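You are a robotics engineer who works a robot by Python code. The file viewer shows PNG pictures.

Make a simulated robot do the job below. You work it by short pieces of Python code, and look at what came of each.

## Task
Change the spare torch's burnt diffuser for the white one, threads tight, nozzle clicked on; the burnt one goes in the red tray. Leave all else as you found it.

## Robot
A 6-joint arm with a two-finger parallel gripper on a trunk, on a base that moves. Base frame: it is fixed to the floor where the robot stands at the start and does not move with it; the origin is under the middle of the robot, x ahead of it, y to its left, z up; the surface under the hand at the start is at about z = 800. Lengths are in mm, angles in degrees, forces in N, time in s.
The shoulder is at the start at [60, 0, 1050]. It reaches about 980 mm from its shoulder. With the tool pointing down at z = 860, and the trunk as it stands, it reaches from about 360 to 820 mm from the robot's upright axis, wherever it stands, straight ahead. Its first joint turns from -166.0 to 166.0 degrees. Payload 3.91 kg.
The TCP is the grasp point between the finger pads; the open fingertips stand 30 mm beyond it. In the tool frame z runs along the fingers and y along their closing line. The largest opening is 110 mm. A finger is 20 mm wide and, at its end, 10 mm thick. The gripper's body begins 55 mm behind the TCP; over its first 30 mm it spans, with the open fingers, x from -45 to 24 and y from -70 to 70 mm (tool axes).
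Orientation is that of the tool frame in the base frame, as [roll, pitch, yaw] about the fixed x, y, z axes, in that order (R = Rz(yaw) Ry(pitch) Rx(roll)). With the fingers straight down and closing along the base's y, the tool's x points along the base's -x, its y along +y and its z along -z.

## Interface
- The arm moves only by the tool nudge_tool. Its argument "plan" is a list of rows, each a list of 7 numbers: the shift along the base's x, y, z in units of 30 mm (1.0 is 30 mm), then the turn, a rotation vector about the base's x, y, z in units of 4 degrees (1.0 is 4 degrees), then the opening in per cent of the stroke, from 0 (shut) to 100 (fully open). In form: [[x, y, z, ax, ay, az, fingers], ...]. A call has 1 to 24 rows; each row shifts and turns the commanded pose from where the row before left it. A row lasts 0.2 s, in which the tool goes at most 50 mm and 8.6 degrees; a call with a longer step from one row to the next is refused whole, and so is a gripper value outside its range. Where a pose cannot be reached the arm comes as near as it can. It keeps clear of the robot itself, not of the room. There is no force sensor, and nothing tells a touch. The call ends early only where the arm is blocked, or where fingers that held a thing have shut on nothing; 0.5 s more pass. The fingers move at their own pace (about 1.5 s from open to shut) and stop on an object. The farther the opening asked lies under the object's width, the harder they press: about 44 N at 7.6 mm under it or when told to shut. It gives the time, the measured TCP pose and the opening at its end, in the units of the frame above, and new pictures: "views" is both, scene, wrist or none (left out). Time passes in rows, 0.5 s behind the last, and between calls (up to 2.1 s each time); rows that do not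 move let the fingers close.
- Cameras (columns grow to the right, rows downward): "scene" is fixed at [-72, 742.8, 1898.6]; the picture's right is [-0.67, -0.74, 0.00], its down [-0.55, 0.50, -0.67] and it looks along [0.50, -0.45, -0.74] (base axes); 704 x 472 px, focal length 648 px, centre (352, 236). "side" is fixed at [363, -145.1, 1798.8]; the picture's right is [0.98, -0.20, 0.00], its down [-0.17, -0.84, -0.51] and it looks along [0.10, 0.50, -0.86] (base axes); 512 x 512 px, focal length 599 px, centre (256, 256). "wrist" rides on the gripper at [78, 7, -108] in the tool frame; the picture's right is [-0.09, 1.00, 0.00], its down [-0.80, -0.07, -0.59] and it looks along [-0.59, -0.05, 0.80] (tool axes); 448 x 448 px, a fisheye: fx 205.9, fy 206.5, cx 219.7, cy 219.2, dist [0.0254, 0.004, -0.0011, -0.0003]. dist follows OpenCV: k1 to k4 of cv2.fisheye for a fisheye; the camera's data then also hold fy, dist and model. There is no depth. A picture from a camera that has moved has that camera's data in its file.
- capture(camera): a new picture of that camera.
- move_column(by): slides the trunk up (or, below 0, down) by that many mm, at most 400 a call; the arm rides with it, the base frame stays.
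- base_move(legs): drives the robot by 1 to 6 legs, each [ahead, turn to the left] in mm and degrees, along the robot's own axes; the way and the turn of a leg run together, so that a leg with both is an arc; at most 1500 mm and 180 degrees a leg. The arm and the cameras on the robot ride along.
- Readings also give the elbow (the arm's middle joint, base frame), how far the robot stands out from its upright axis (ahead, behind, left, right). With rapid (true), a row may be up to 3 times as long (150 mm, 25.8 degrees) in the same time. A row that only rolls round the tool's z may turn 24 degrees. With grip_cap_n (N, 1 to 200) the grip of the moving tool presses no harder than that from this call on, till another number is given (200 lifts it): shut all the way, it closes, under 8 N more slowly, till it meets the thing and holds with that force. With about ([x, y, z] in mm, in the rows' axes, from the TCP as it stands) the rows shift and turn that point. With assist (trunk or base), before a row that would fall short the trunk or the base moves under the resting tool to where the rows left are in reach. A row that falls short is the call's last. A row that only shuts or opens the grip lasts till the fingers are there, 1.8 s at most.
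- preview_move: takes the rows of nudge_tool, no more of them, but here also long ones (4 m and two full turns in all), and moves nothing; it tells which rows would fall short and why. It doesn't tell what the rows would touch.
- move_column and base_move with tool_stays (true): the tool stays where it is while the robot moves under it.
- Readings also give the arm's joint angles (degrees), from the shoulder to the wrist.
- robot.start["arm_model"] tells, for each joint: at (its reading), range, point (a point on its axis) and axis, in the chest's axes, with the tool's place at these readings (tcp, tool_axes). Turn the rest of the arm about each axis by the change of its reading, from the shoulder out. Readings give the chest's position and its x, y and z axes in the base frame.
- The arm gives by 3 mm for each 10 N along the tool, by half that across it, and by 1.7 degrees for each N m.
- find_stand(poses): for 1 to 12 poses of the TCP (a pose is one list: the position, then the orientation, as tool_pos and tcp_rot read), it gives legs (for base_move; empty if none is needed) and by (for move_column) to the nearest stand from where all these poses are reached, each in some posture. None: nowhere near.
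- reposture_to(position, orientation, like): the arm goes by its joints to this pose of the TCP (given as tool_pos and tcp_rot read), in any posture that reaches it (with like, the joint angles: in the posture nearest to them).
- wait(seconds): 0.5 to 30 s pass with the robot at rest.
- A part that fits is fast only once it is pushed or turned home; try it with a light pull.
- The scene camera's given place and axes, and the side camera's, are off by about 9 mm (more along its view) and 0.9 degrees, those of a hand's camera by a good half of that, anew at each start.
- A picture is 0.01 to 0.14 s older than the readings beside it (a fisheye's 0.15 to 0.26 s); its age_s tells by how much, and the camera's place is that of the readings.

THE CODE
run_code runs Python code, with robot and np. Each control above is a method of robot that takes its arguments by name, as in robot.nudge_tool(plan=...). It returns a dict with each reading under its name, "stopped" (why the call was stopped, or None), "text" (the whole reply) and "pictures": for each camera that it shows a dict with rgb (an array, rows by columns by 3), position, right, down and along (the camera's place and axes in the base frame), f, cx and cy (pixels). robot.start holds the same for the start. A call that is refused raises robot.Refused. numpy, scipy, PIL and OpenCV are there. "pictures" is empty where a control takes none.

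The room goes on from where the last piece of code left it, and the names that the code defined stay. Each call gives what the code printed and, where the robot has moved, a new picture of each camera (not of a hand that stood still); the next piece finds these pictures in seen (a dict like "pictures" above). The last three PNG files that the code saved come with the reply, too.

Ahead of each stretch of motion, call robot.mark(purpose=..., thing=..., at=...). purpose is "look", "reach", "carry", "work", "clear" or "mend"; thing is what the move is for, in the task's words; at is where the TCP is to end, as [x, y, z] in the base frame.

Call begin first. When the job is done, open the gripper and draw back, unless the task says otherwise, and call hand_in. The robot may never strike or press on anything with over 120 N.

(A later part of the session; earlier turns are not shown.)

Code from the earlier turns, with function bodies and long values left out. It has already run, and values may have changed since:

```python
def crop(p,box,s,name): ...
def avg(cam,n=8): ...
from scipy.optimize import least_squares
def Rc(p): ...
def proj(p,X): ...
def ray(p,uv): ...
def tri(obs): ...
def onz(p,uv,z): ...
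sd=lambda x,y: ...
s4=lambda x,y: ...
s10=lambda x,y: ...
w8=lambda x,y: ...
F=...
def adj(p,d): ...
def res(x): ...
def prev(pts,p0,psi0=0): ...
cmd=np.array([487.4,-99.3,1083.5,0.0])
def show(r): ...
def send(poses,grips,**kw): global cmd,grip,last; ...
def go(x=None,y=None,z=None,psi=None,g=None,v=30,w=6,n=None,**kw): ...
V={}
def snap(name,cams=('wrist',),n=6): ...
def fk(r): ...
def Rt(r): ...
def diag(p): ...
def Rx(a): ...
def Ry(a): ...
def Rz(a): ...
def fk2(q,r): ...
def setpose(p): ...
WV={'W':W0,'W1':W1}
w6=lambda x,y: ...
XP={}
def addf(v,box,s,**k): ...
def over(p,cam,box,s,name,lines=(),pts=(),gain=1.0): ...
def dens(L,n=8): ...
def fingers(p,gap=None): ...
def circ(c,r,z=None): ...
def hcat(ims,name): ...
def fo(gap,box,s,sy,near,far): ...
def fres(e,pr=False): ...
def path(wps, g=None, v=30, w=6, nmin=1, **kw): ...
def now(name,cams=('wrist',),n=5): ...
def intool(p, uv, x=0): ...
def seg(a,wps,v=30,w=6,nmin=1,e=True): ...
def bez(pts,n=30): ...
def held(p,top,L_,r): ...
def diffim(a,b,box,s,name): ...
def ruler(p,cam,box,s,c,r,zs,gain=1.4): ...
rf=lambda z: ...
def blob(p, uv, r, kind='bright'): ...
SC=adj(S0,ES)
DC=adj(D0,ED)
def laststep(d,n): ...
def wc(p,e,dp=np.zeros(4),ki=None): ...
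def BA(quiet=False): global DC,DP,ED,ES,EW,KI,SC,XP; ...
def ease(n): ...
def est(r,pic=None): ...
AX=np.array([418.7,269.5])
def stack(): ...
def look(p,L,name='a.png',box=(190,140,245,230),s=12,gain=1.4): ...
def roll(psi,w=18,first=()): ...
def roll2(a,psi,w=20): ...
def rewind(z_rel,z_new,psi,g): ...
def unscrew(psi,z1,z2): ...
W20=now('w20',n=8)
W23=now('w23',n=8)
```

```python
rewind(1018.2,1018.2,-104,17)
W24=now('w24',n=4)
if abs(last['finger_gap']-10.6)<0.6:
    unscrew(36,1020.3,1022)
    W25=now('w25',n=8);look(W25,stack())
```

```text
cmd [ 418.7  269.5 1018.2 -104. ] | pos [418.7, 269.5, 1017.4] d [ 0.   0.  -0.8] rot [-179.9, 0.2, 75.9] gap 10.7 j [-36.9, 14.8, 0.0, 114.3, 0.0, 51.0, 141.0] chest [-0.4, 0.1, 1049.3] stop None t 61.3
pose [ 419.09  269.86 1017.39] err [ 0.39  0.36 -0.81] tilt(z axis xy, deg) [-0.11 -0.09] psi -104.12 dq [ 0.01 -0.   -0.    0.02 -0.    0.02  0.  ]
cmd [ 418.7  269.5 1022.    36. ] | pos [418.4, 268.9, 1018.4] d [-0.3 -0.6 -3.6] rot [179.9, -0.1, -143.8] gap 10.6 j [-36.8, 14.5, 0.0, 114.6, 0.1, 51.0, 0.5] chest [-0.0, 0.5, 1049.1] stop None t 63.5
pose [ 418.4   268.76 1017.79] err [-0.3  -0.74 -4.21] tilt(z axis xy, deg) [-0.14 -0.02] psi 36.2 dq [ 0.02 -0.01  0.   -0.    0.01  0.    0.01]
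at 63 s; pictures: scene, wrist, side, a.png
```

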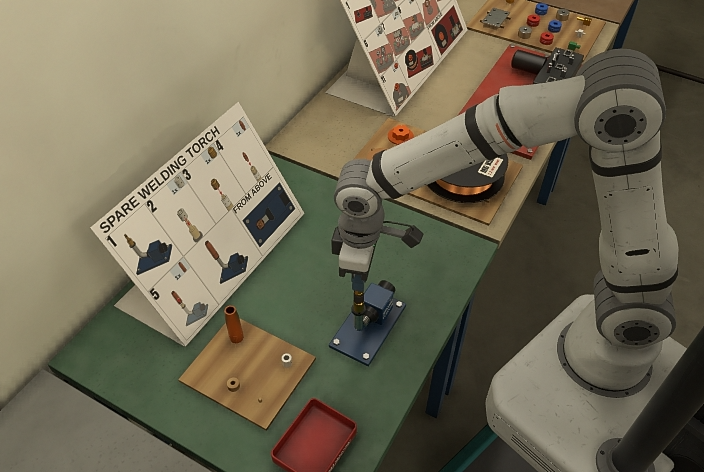

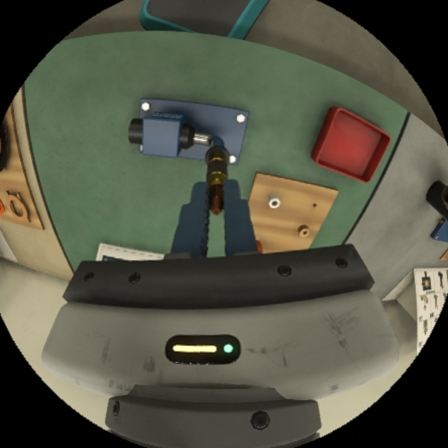

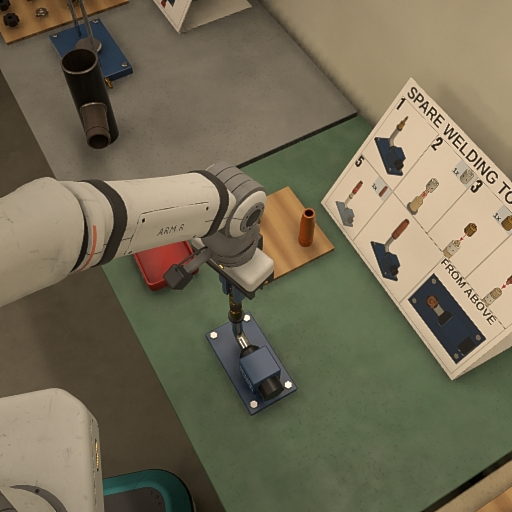

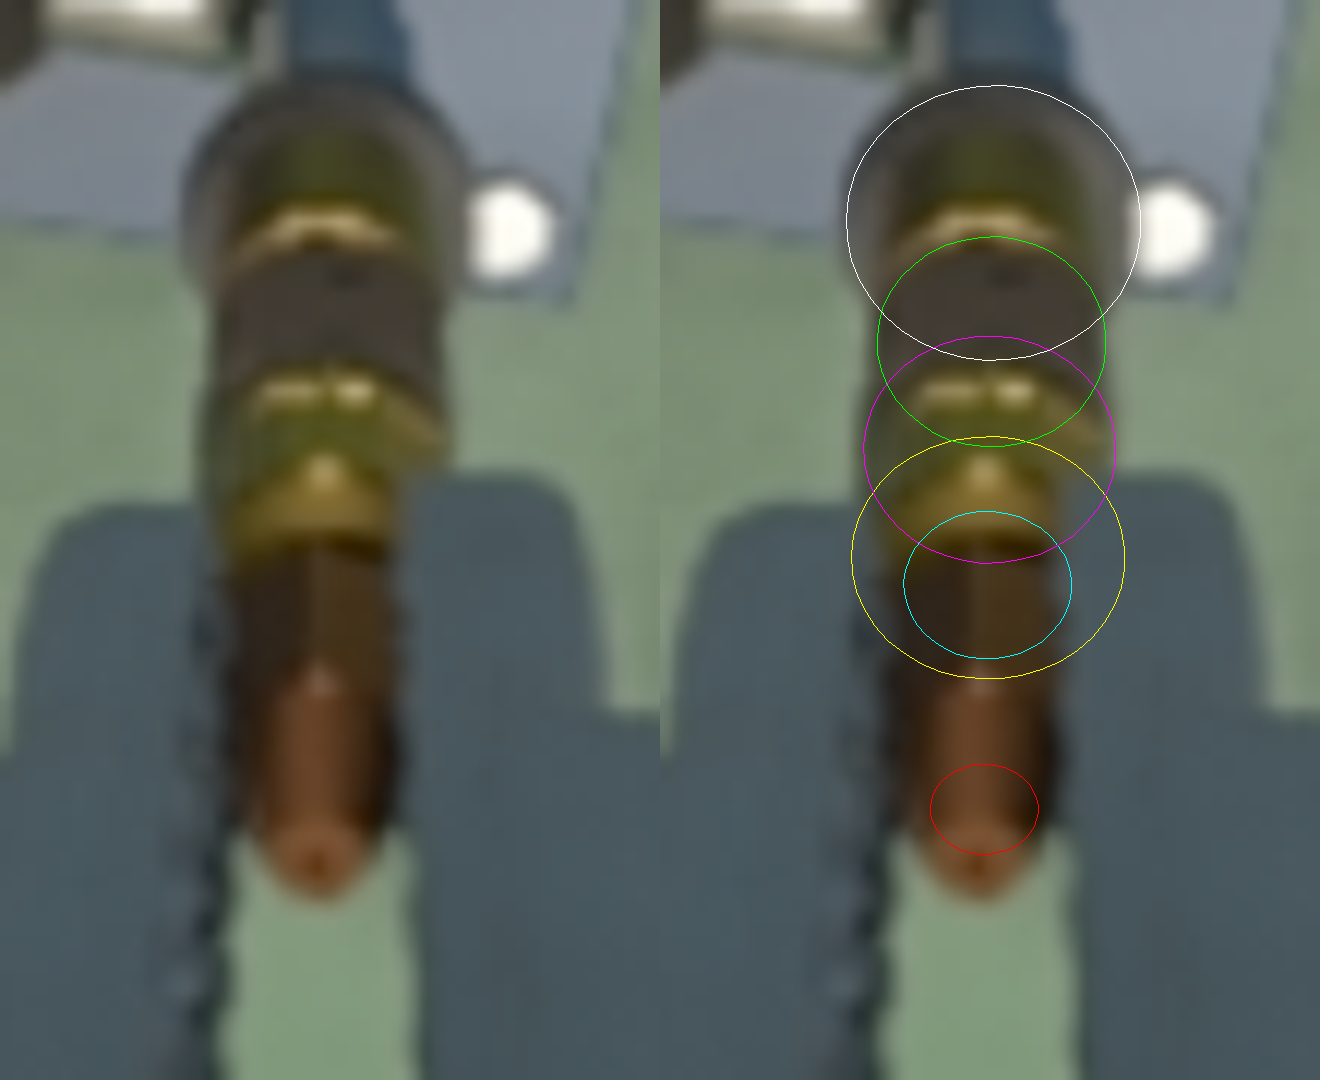

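```python
unscrew(196,1021.6,1022)
W26=now('w26',n=8);look(W26,stack())
```

```text
cmd [ 418.7  269.5 1022.   196. ] | pos [418.8, 269.9, 1021.3] d [ 0.1  0.4 -0.7] rot [179.8, -0.1, 16.2] gap 10.6 j [-37.0, 14.4, 0.0, 114.1, -0.1, 51.4, -159.1] chest [-0.2, 0.1, 1049.3] stop None t 65.8
pose [ 419.21  270.35 1021.52] err [ 0.51  0.85 -0.48] tilt(z axis xy, deg) [ 0.13 -0.05] psi -163.81 dq [ 0.01 -0.    0.    0.02 -0.05  0.   -0.  ]
at 66 s; pictures: scene, wrist, side, a.png
```

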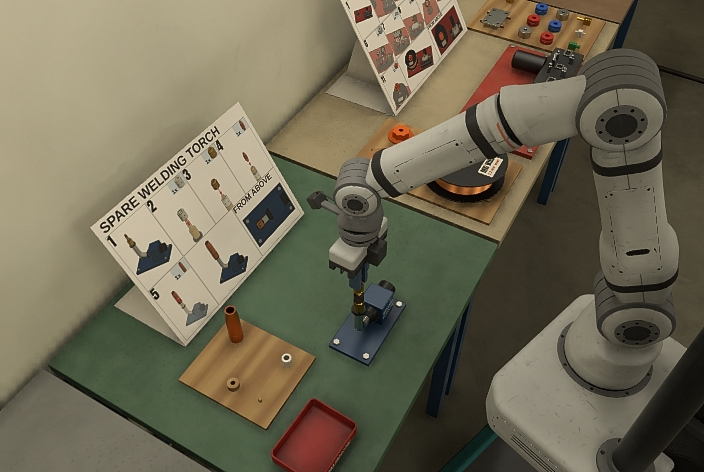

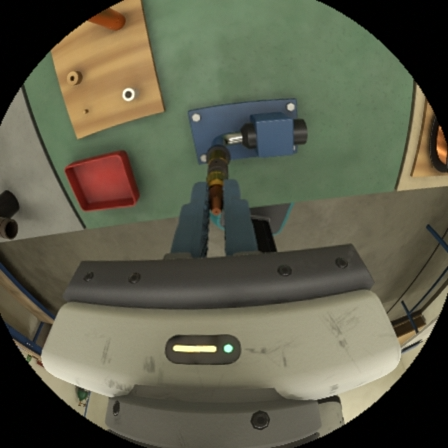

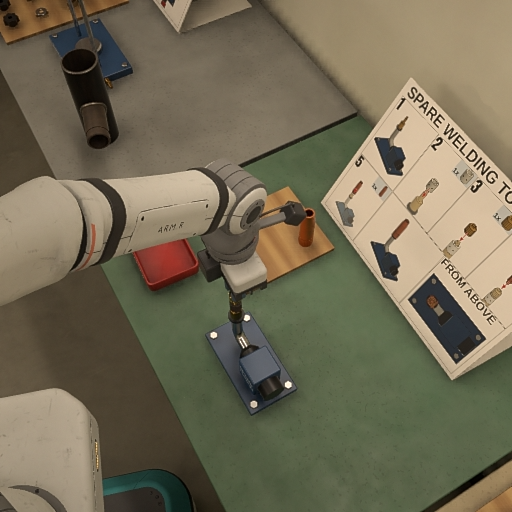

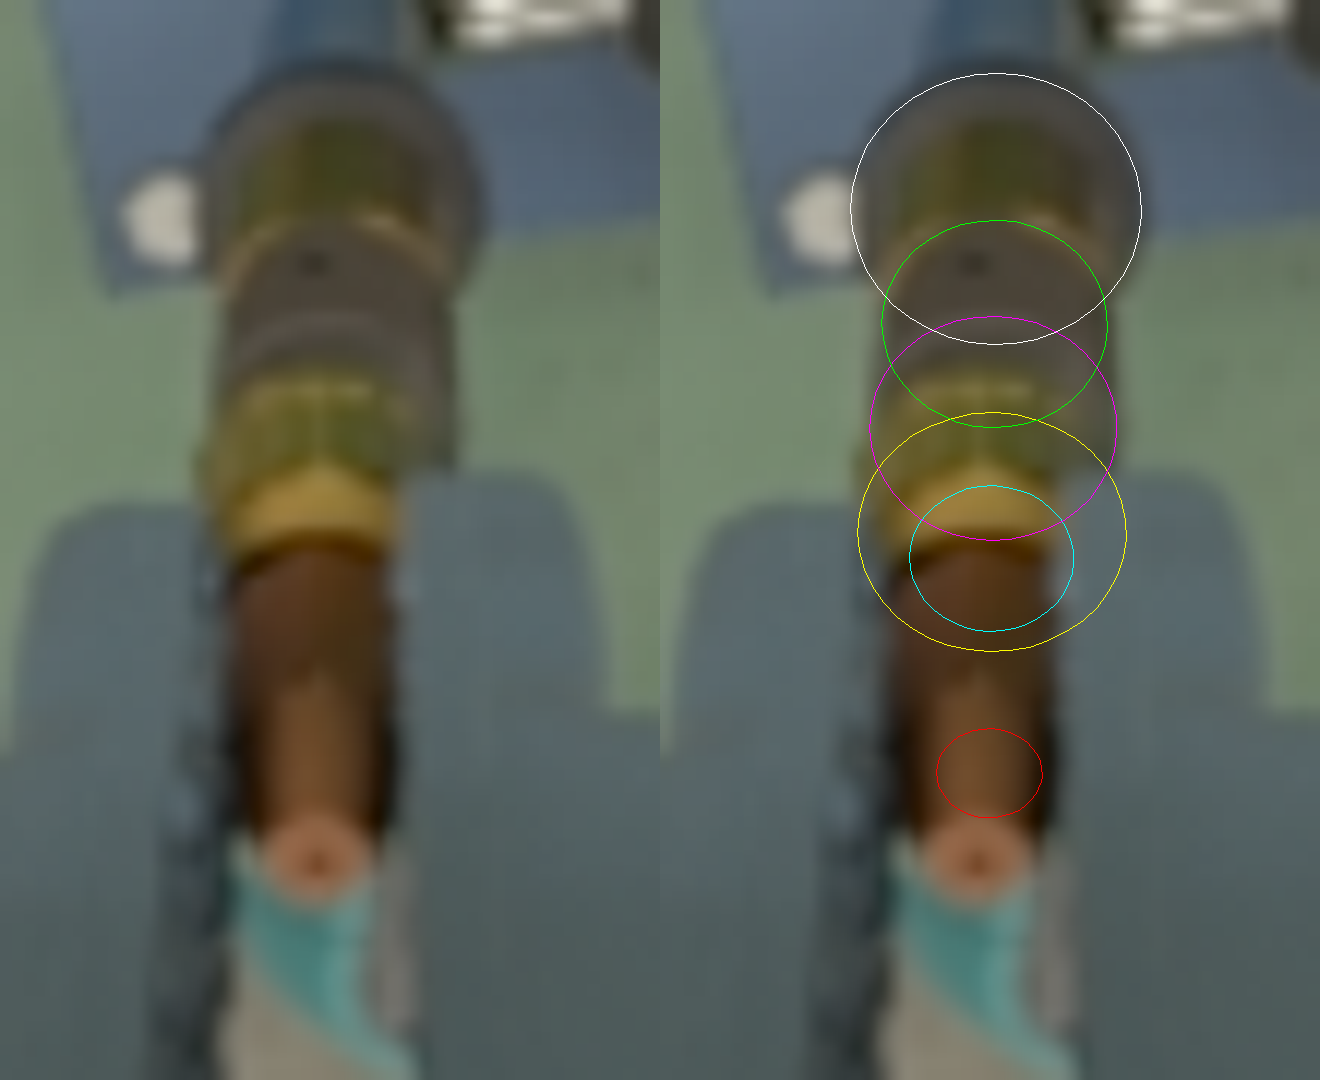

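```python
print(intool(W26,(190+317/12,140+862/12)))
PS=XP['pegS']
robot.mark(purpose='carry',thing='contact tip with its holder',at=[PS[0],PS[1],859])
Q=seg(cmd,[[418.5,269.1,1043,196]],v=7,e=False)
Q+=seg(Q[-1],bez([Q[-1],[418.5,269.1,1070,196],[PS[0],PS[1],1040,196],[PS[0],PS[1],896,196]]),v=24)
Q+=[Q[-1]]
send(Q,[0]*len(Q))
W27=now('w27',('wrist','scene','side'),n=8)
def unit(p,top=4.5): return [p['tp']+circ([0,0,top+z],r)@p['tR'].T for z,r in ((0,3),(46.2,9))]
look(W27,unit(W27)+[circ(PS,3),circ(PS,3,808)])
crop(W27,(110,20,350,220),5,'b.png')
rf=lambda z: 4 if z>962 else 9 if z>=915 else 13
hcat([ruler(V['w27_scene'],SC,(345,275,375,322),22,AX,rf,range(915,990,5)),ruler(V['w27_side'],DC,(220,283,250,330),22,AX,rf,range(915,990,5))],'c.png')
```

```text
[0.   0.14 4.27]
cmd [441.77 492.57 896.   196.  ] | pos [439.3, 492.8, 893.5] d [-2.47  0.23 -2.5 ] rot [179.8, 0.0, 16.0] gap 10.6 j [-52.3, 45.4, 0.0, 84.0, -0.2, 50.6, -143.6] chest [-0.3, 0.1, 1049.3] stop None t 69.7
pose [439.99 491.8  892.83] err [-1.78 -0.78 -3.17] tilt(z axis xy, deg) [ 0.11 -0.07] psi -163.98 dq [-0.02 -0.02 -0.   -0.01  0.04  0.01  0.  ]
at 70 s; pictures: scene, wrist, side, a.png, b.png, c.png
```

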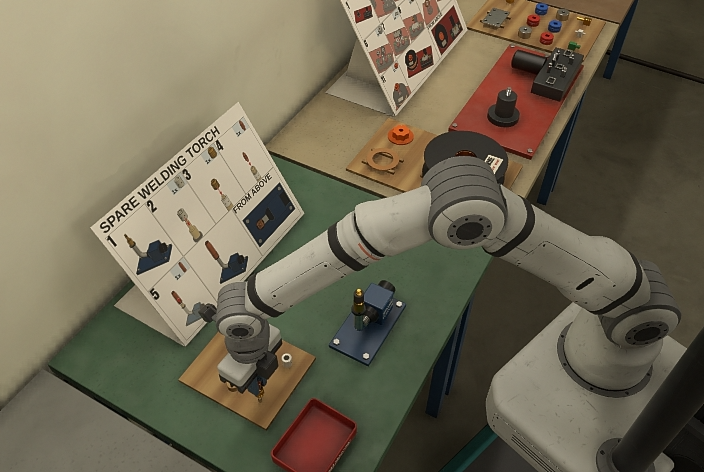

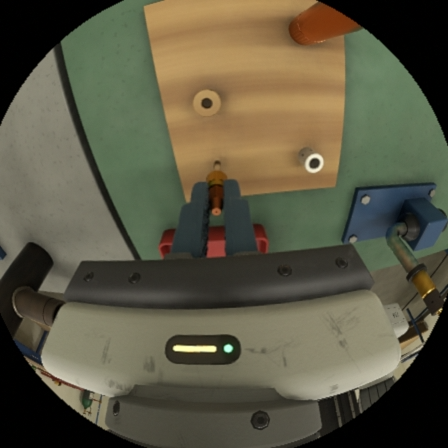

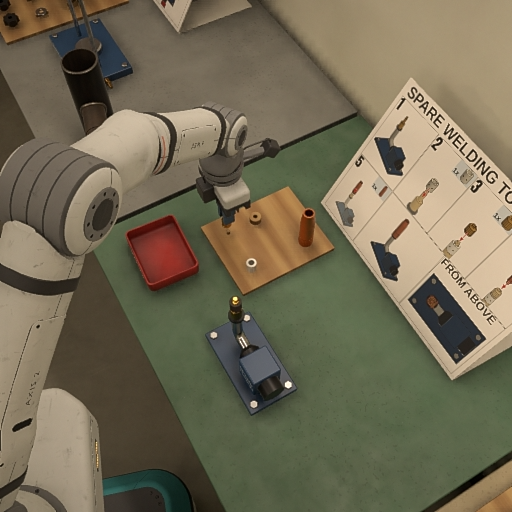

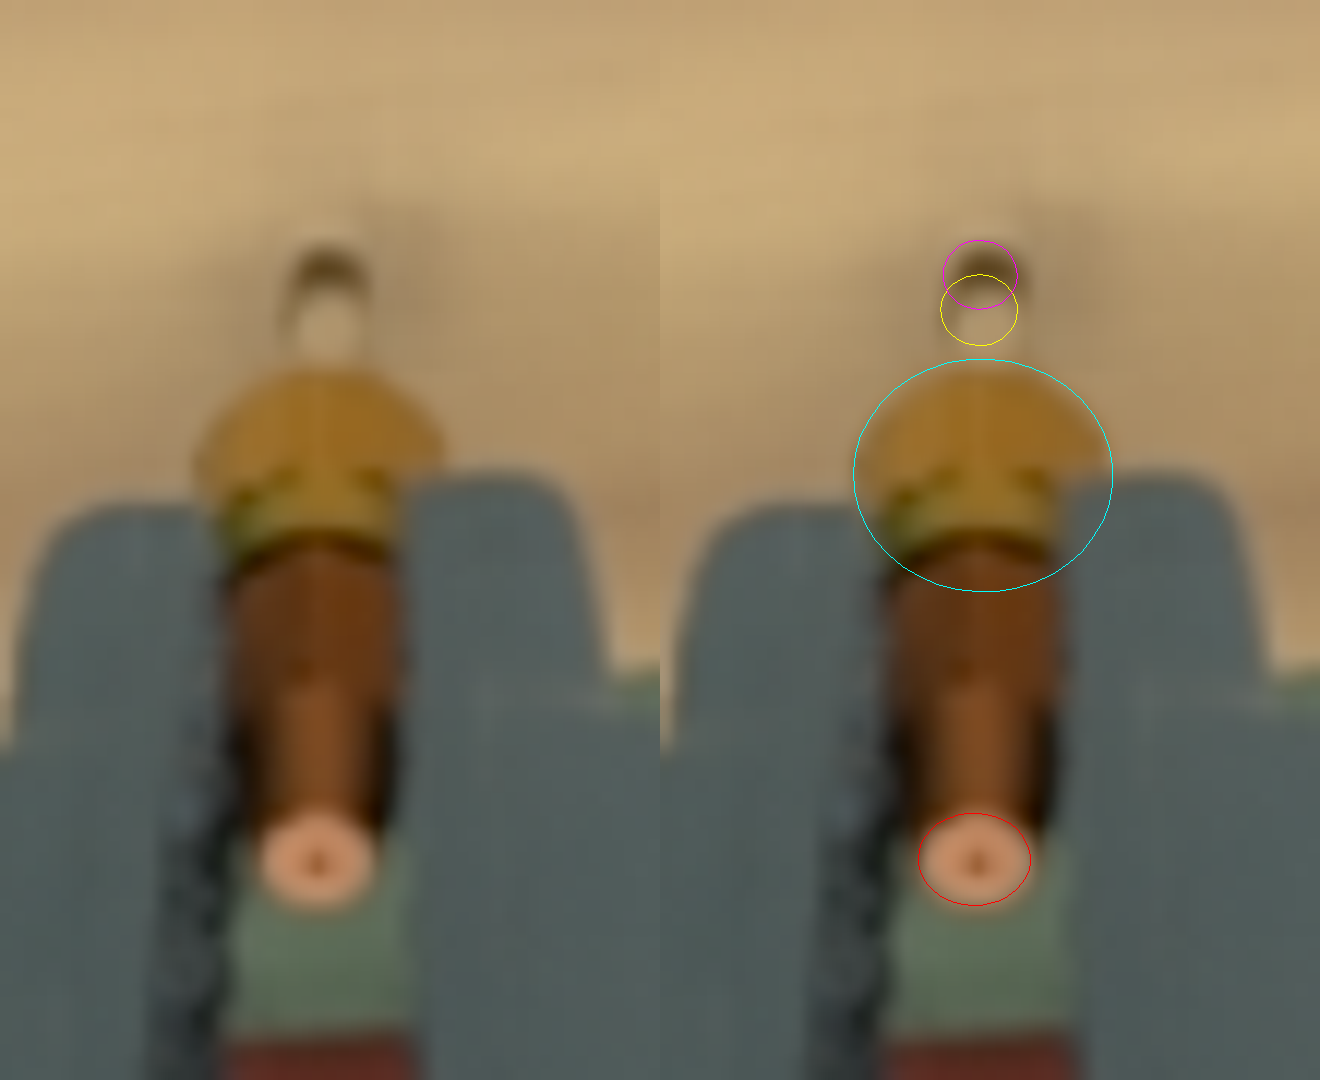

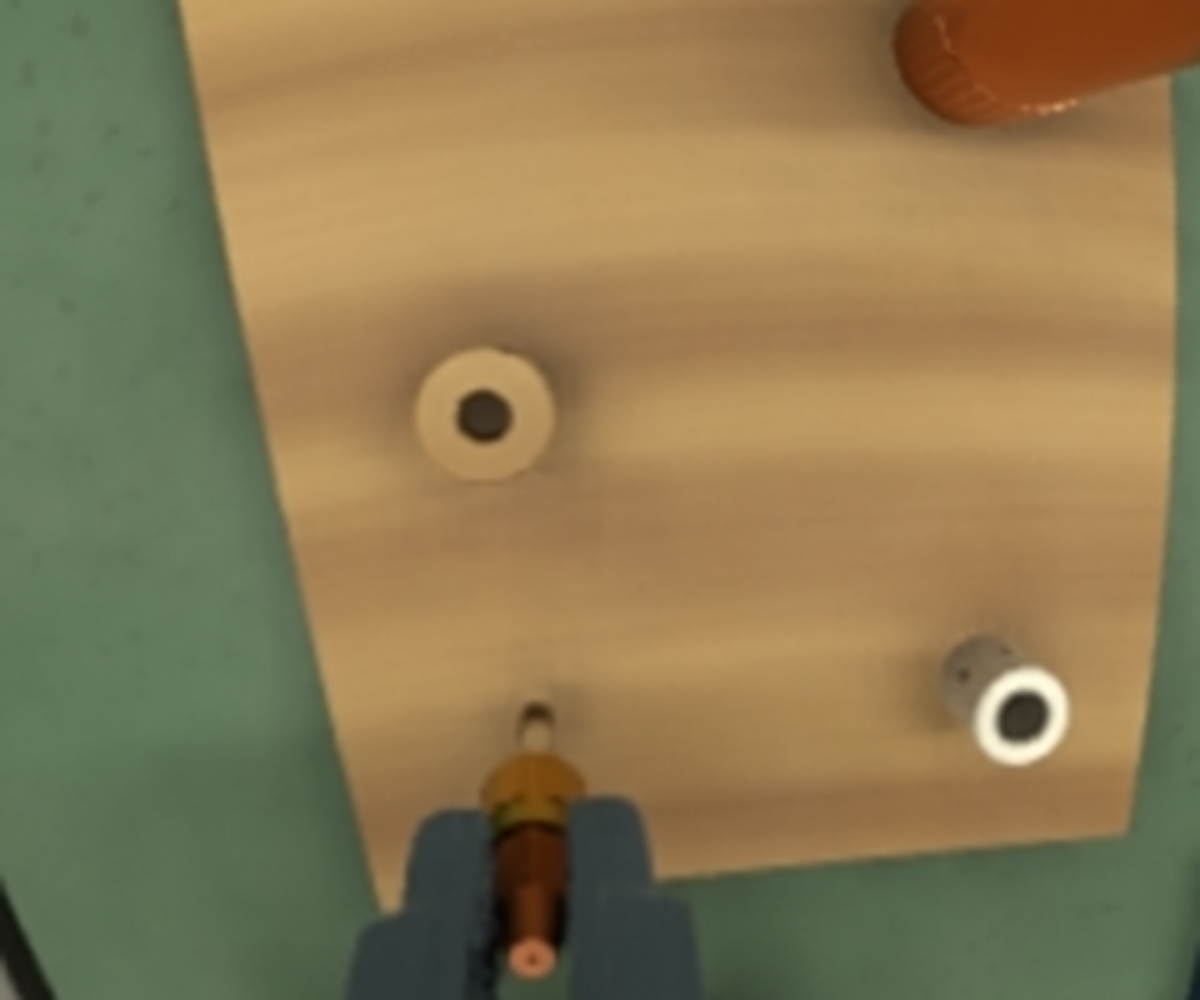

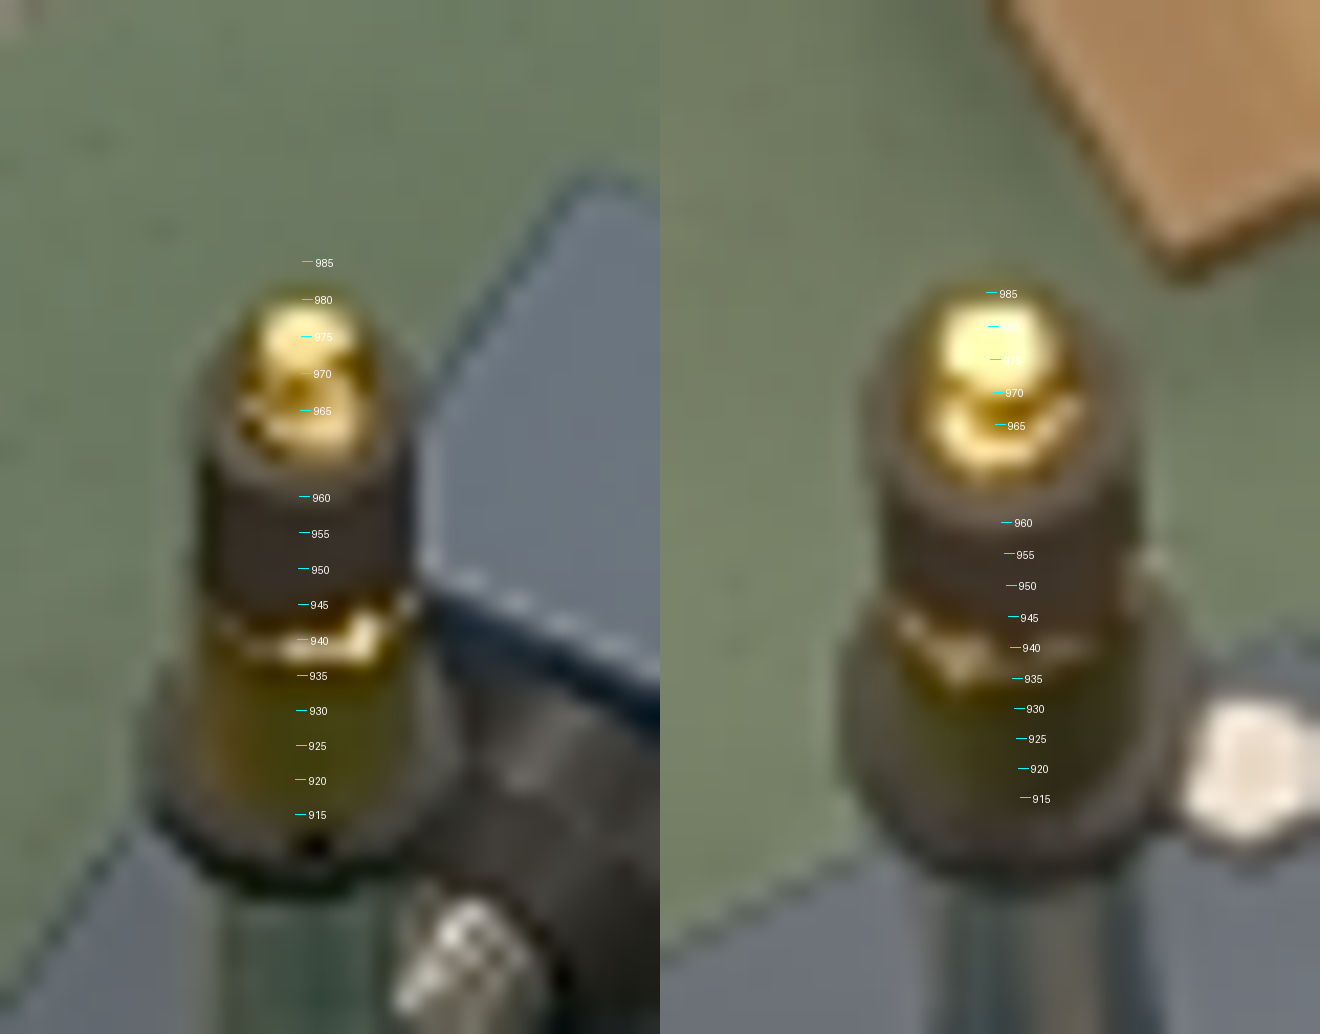

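```python
WV['W27']=W27;W27['step']=np.zeros(4)
addf('W27',(190,140),12,pegS=(326,326));addf('W27',(110,20),5,sock=(484,415),white=(1022,717),c2=(1129,834))
F['b1']['W27']=tuple(blob(W27,(366,199.5),6))
for k in('W1','W2','W3','S','D'):F['pegS'].pop(k,None)
BA();print(DP['W27'])
PS=XP['pegS']
Q=seg(cmd,[[PS[0]+0.6,PS[1]+0.3,872,196]],v=6);Q+=[Q[-1]]
send(Q,[0]*len(Q))
W28=now('w28',n=8)
def vpose(p,feats):
    # refine hand position from board features: {name:(radius,kind)}
    ob={k:blob(p,proj(wc(p,EW),XP[k])[0],*a) for k,a in feats.items()}
    f=lambda d:np.r_[np.concatenate([(proj(wc(p,EW,d),XP[k])[0]-uv)/0.2 for k,uv in ob.items()]),d/0.35]
    s=least_squares(f,np.zeros(3));print('vis pos',p['tp']+s.x,'res',s.fun[:-3]*0.2);p['dv']=s.x;return p['tp']+s.x
vp=vpose(W28,dict(sock=(10,'dark'),white=(8,'dark')))
print('holder bottom',vp+W28['tR']@[0,0.05,50.5],'peg',PS)
```

```text
S rms 0.18 []; D rms 0.24 [('c3', array([-0.42, -0.97]))]; W rms 0.22 []; W1 rms 0.14 []; W2 rms 0.35 []; W3 rms 0.26 []; W4 rms 0.12 []; W7 rms 0.15 []; W5 rms 0.06 []; W10 rms 0.14 []; W11 rms 0.12 []; W12 rms 0.12 []; W27 rms 0.17 []; 
EW [-2.95  2.89  3.72 -0.1  -0.53  0.41] [0.36 0.17 0.85 0.1  0.13 0.08] KI [ 0.27  0.05 -0.01  0.04]
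noz [ 418.49  269.42 1008.52] [0.29 0.23 0.87]
b1 [441.31 306.78 814.19] [0.25 0.23 0.92]
white [469.92 406.61 829.68] [0.23 0.17 0.93]
sock [498.64 510.71 822.69] [0.31 0.27 1.08]
pegB [583.39 444.46 817.47] [0.89 0.83 1.67]
pegS [441.94 491.99 818.03] [0.66 0.45 1.66]
c1 [633.61 418.85 808.97] [0.59 0.48 1.09]
tip [ 418.58  269.48 1007.68] [0.19 0.16 0.8 ]
[ 0.34  0.02 -0.08  0.1 ]
cmd [442.54 492.29 872.   196.  ] | pos [442.7, 491.7, 870.2] d [ 0.16 -0.59 -1.8 ] rot [179.8, 0.0, 16.0] gap 10.6 j [-52.2, 47.4, 0.0, 83.9, -0.2, 48.6, -143.7] chest [-0.1, 0.3, 1049.3] stop None t 70.9
pose [442.32 492.26 870.7 ] err [-0.23 -0.02 -1.3 ] tilt(z axis xy, deg) [ 0.13 -0.09] psi -163.97 dq [ 0.01  0.03  0.    0.03 -0.01  0.01  0.  ]
vis pos [442.57 491.85 871.35] res [-0.09 -0.15  0.25  0.21]
holder bottom [442.7  491.72 820.85] peg [441.94 491.99 818.03]
at 71 s; pictures: scene, wrist, side
```

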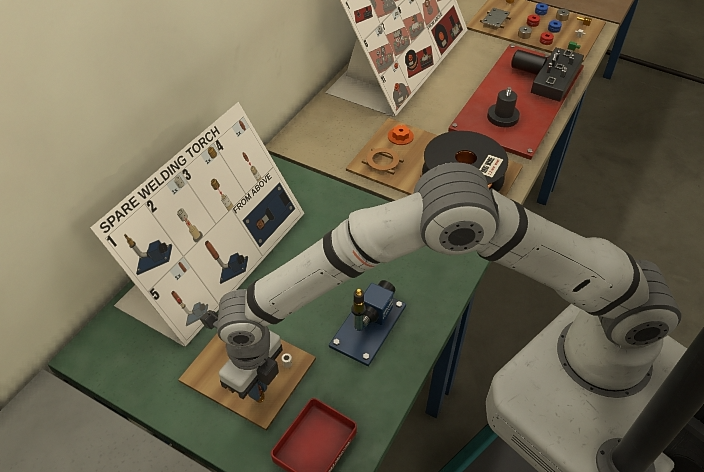

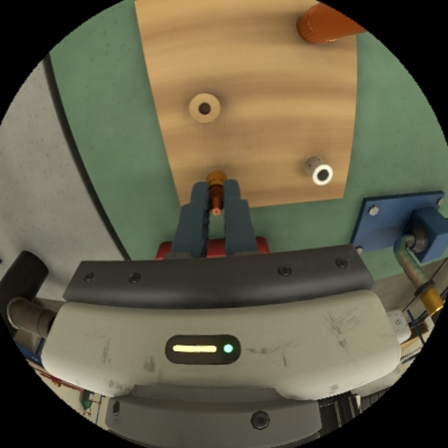

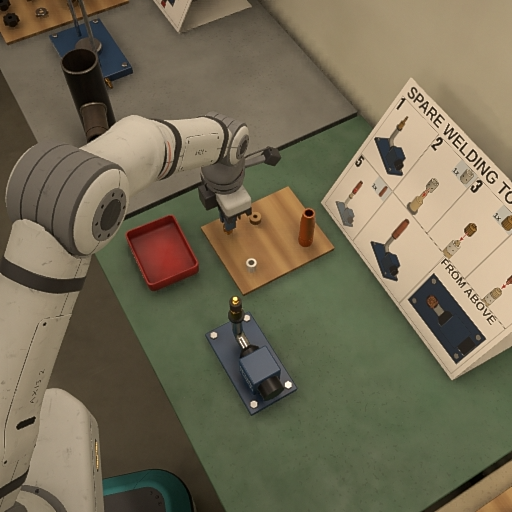

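```python
Q=[np.array([441.7,492.2,z,196]) for z in (871,869.5,867.5,865,862,859.5,858,858)]
send(Q,[0]*len(Q))
W29=now('w29',n=8);vp=vpose(W29,dict(sock=(10,'dark'),white=(8,'dark')))
diffim(W28,W29,(195,150,240,225),10,'a.png')
```

```text
cmd [441.7 492.2 858.  196. ] | pos [442.0, 493.9, 860.3] d [0.3 1.7 2.3] rot [179.8, 0.1, 16.0] gap 10.6 j [-52.2, 48.6, 0.0, 83.6, -0.2, 47.9, -143.7] chest [-0.6, -1.3, 1048.4] stop None t 72.6
pose [442.4  491.95 859.59] err [ 0.7  -0.25  1.59] tilt(z axis xy, deg) [ 0.06 -0.15] psi -163.97 dq [-0.02 -0.01 -0.    0.    0.01  0.03  0.02]
vis pos [442.08 492.87 859.81] res [-0.25  0.03  0.05  0.03]
at 73 s; pictures: scene, wrist, side, a.png
```

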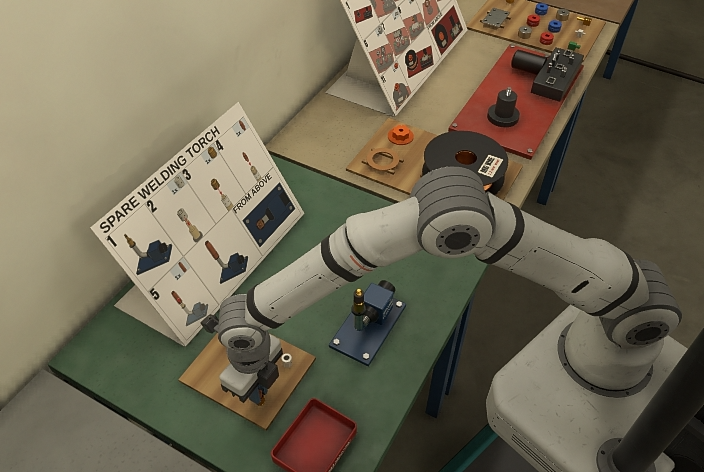

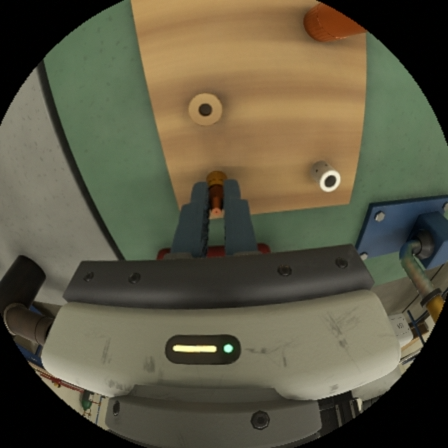

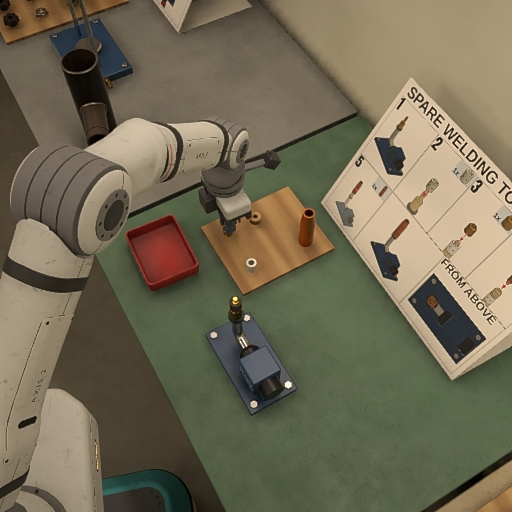

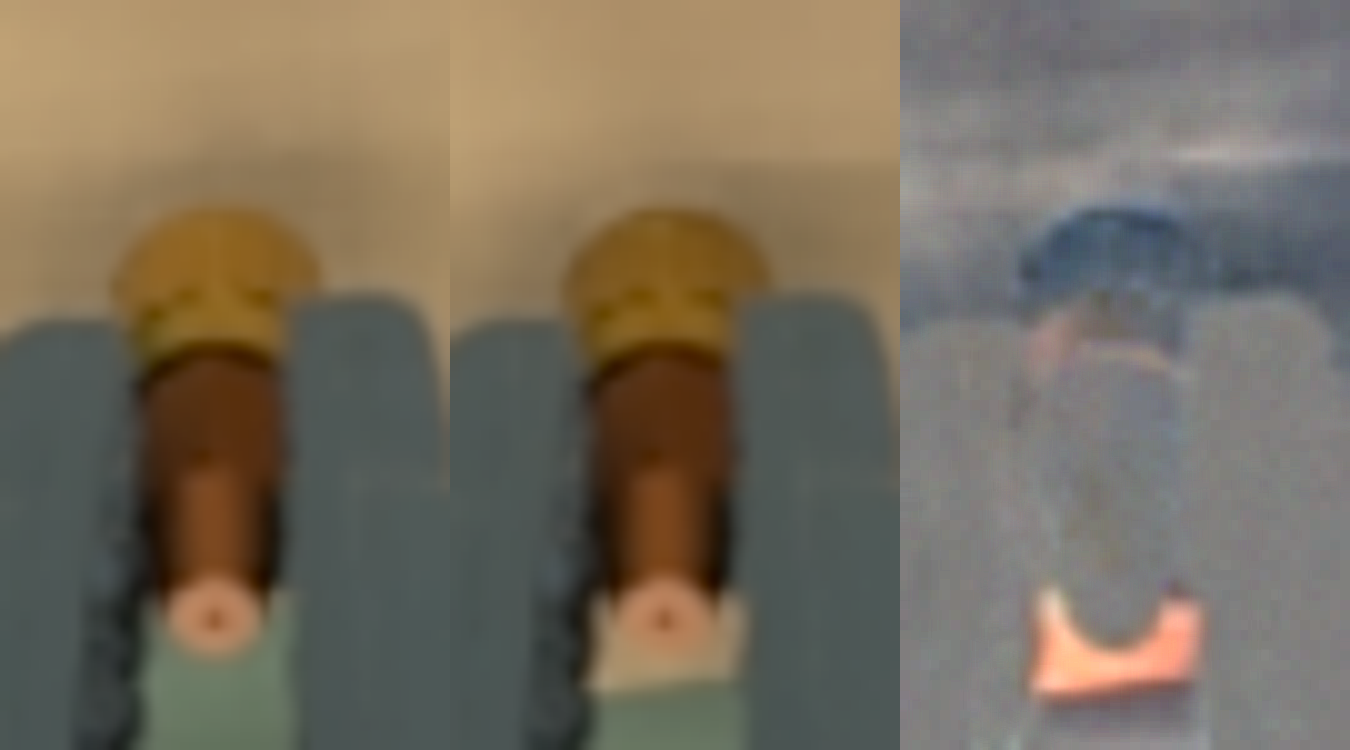

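```python
robot.mark(purpose='clear',thing='contact tip with its holder',at=[442,492.2,900])
Q=[np.array([441.7,492.2,859.5,196])]*2;G=[0,24]
Q2=seg(Q[-1],[[441.7,492.2,900,196]],v=12);Q+=Q2+[Q2[-1]];G+=[30]*(len(Q2)+1)
send(Q,G)
W30=now('w30',n=6)
robot.mark(purpose='reach',thing='burnt diffuser',at=[AX[0],AX[1],974.5])
Q=seg(cmd,bez([cmd,[441.7,492.2,1020,196],[AX[0],AX[1],1075,196],[AX[0],AX[1],1008,196]]),v=25);Q+=[Q[-1]]
print(np.array(Q)[-7:])
send(Q,[30]*len(Q))
W31=now('w31',n=8)
def stack2(): return [circ(AX,4,970),circ(AX,5,961.3),circ(AX,9,961.3),circ(AX,9,941.3),circ(AX,13,914.3)]
look(W31,stack2())
look(W30,[circ(PS,3,855.4),circ(PS,9,809.2)],'b.png')
```

```text
cmd [441.7 492.2 900.  196. ] | pos [442.5, 492.3, 899.5] d [ 0.8  0.1 -0.5] rot [179.9, 0.1, 16.1] gap 32.5 j [-52.2, 45.1, 0.0, 83.3, -0.1, 51.7, -143.7] chest [-0.9, 0.4, 1048.9] stop None t 74.4
pose [441.46 492.68 899.23] err [-0.24  0.48 -0.77] tilt(z axis xy, deg) [ 0.   -0.14] psi -164.0 dq [ 0.01 -0.01 -0.    0.01 -0.01 -0.   -0.04]
[[ 427.86  358.23 1031.12  196.  ]
 [ 424.84  328.94 1036.25  196.  ]
 [ 422.14  302.76 1035.99  196.  ]
 [ 420.02  282.31 1029.54  196.  ]
 [ 418.92  271.6  1017.87  196.  ]
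 [ 418.7   269.5  1008.    196.  ]
 [ 418.7   269.5  1008.    196.  ]]
cmd [ 418.7  269.5 1008.   196. ] | pos [419.8, 270.9, 1009.3] d [1.1 1.4 1.3] rot [-179.9, -0.1, 16.1] gap 32.5 j [-37.0, 15.6, 0.0, 114.8, 0.0, 49.6, -159.1] chest [-0.9, 0.4, 1048.9] stop None t 77.4
pose [ 419.3   271.47 1008.46] err [0.6  1.97 0.46] tilt(z axis xy, deg) [0.06 0.04] psi -163.93 dq [ 0.04 -0.04  0.   -0.02  0.   -0.01 -0.01]
at 77 s; pictures: scene, wrist, side, a.png, b.png
```

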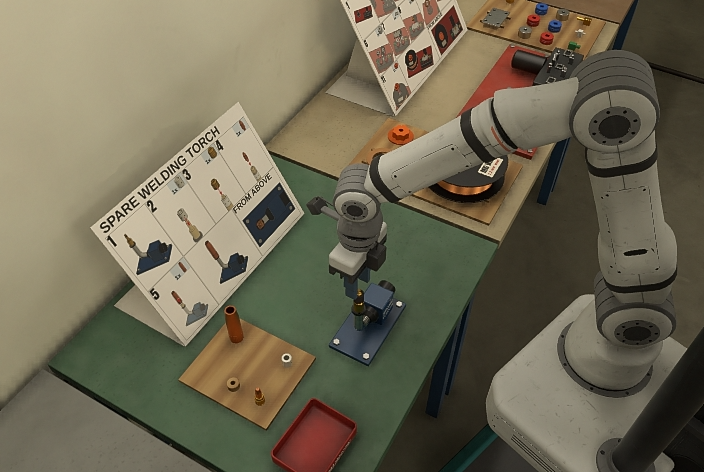

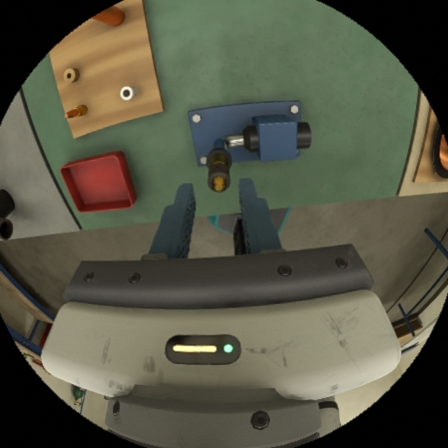

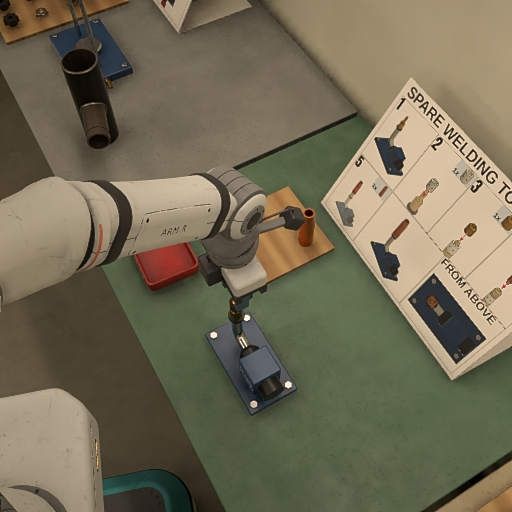

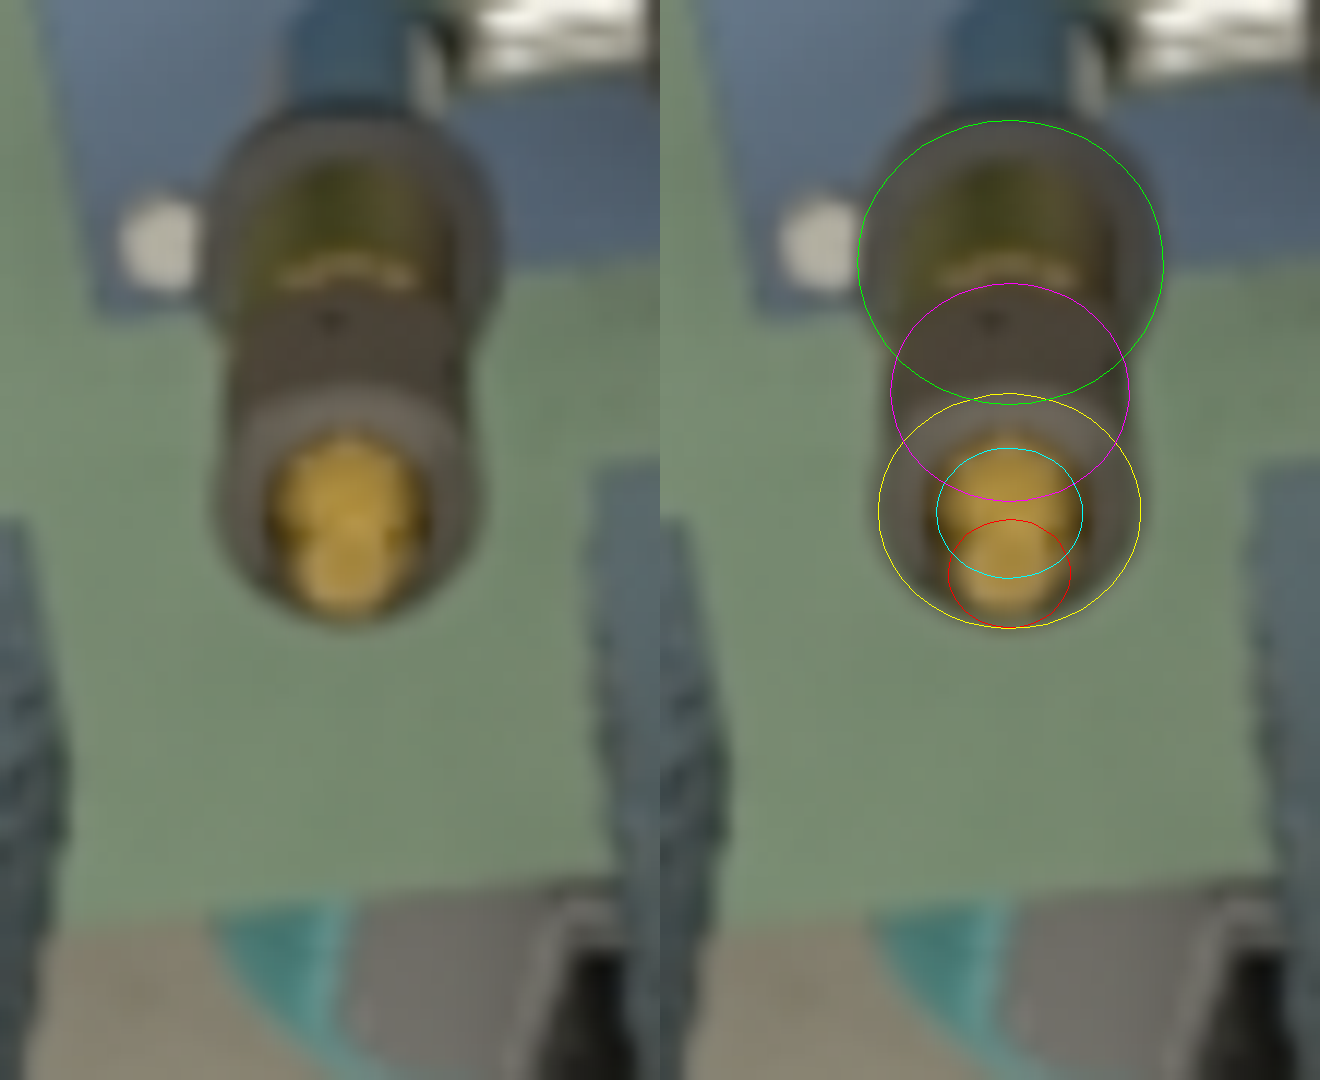

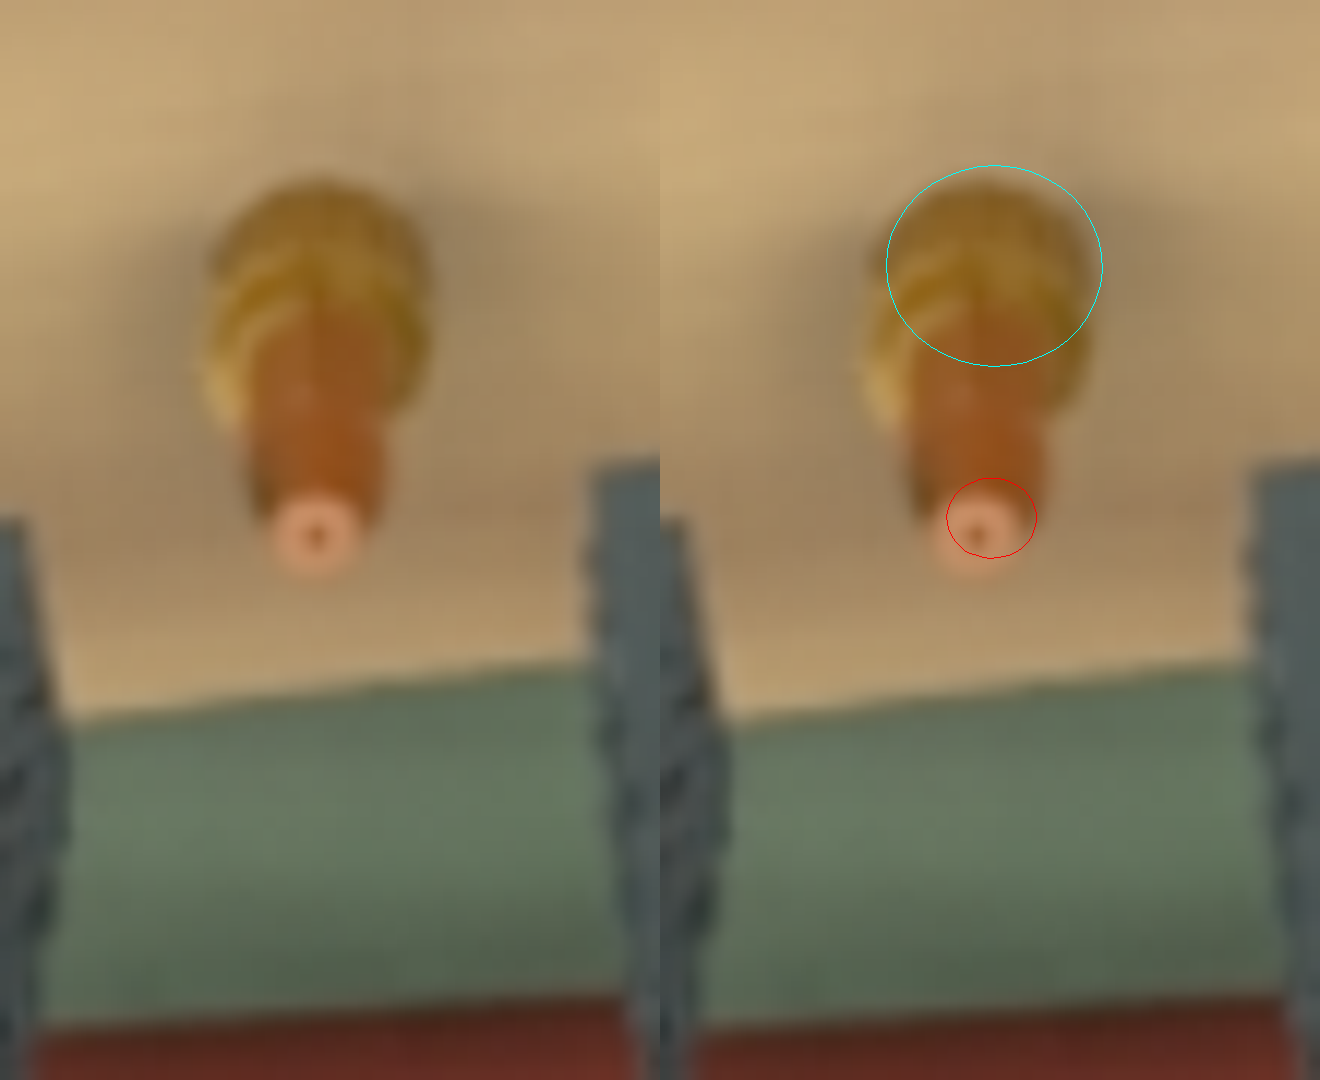

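```python
Q=seg(cmd,[[418.5,269.1,975.3,196]],v=7);Q+=[Q[-1]]
send(Q,[24]*len(Q))
W32=now('w32',n=6)
e=np.r_[AX,975]-W32['tp'];print(e)
q=cmd+np.r_[np.clip(e,-1.5,1.5)*0.7,0]
send([q,q],[22,0],grip_cap_n=20)
W33=now('w33',n=6);look(W33,stack2())
```

```text
cmd [418.5 269.1 975.3 196. ] | pos [418.9, 269.1, 974.8] d [ 0.4  0.  -0.5] rot [-179.9, -0.1, 16.1] gap 26.5 j [-36.9, 18.4, 0.0, 117.0, 0.0, 44.5, -159.1] chest [-0.8, 0.4, 1048.9] stop None t 78.8
pose [418.65 269.97 974.53] err [ 0.15  0.87 -0.77] tilt(z axis xy, deg) [0.05 0.03] psi -164.0 dq [ 0.03 -0.01 -0.    0.02 -0.01  0.01 -0.02]
[ 0.05 -0.47  0.47]
cmd [418.54 268.77 975.63 196.  ] | pos [418.3, 269.3, 975.7] d [-0.24  0.53  0.07] rot [-179.9, -0.1, 16.1] gap 18.0 j [-36.9, 18.3, 0.0, 117.1, 0.0, 44.6, -159.1] chest [-0.9, 0.4, 1048.9] stop None t 80.0
pose [418.06 269.72 975.33] err [-0.47  0.95 -0.3 ] tilt(z axis xy, deg) [0.06 0.04] psi -163.98 dq [ 0.02 -0.04 -0.   -0.02 -0.02 -0.02 -0.03]
at 80 s; pictures: scene, wrist, side, a.png
```

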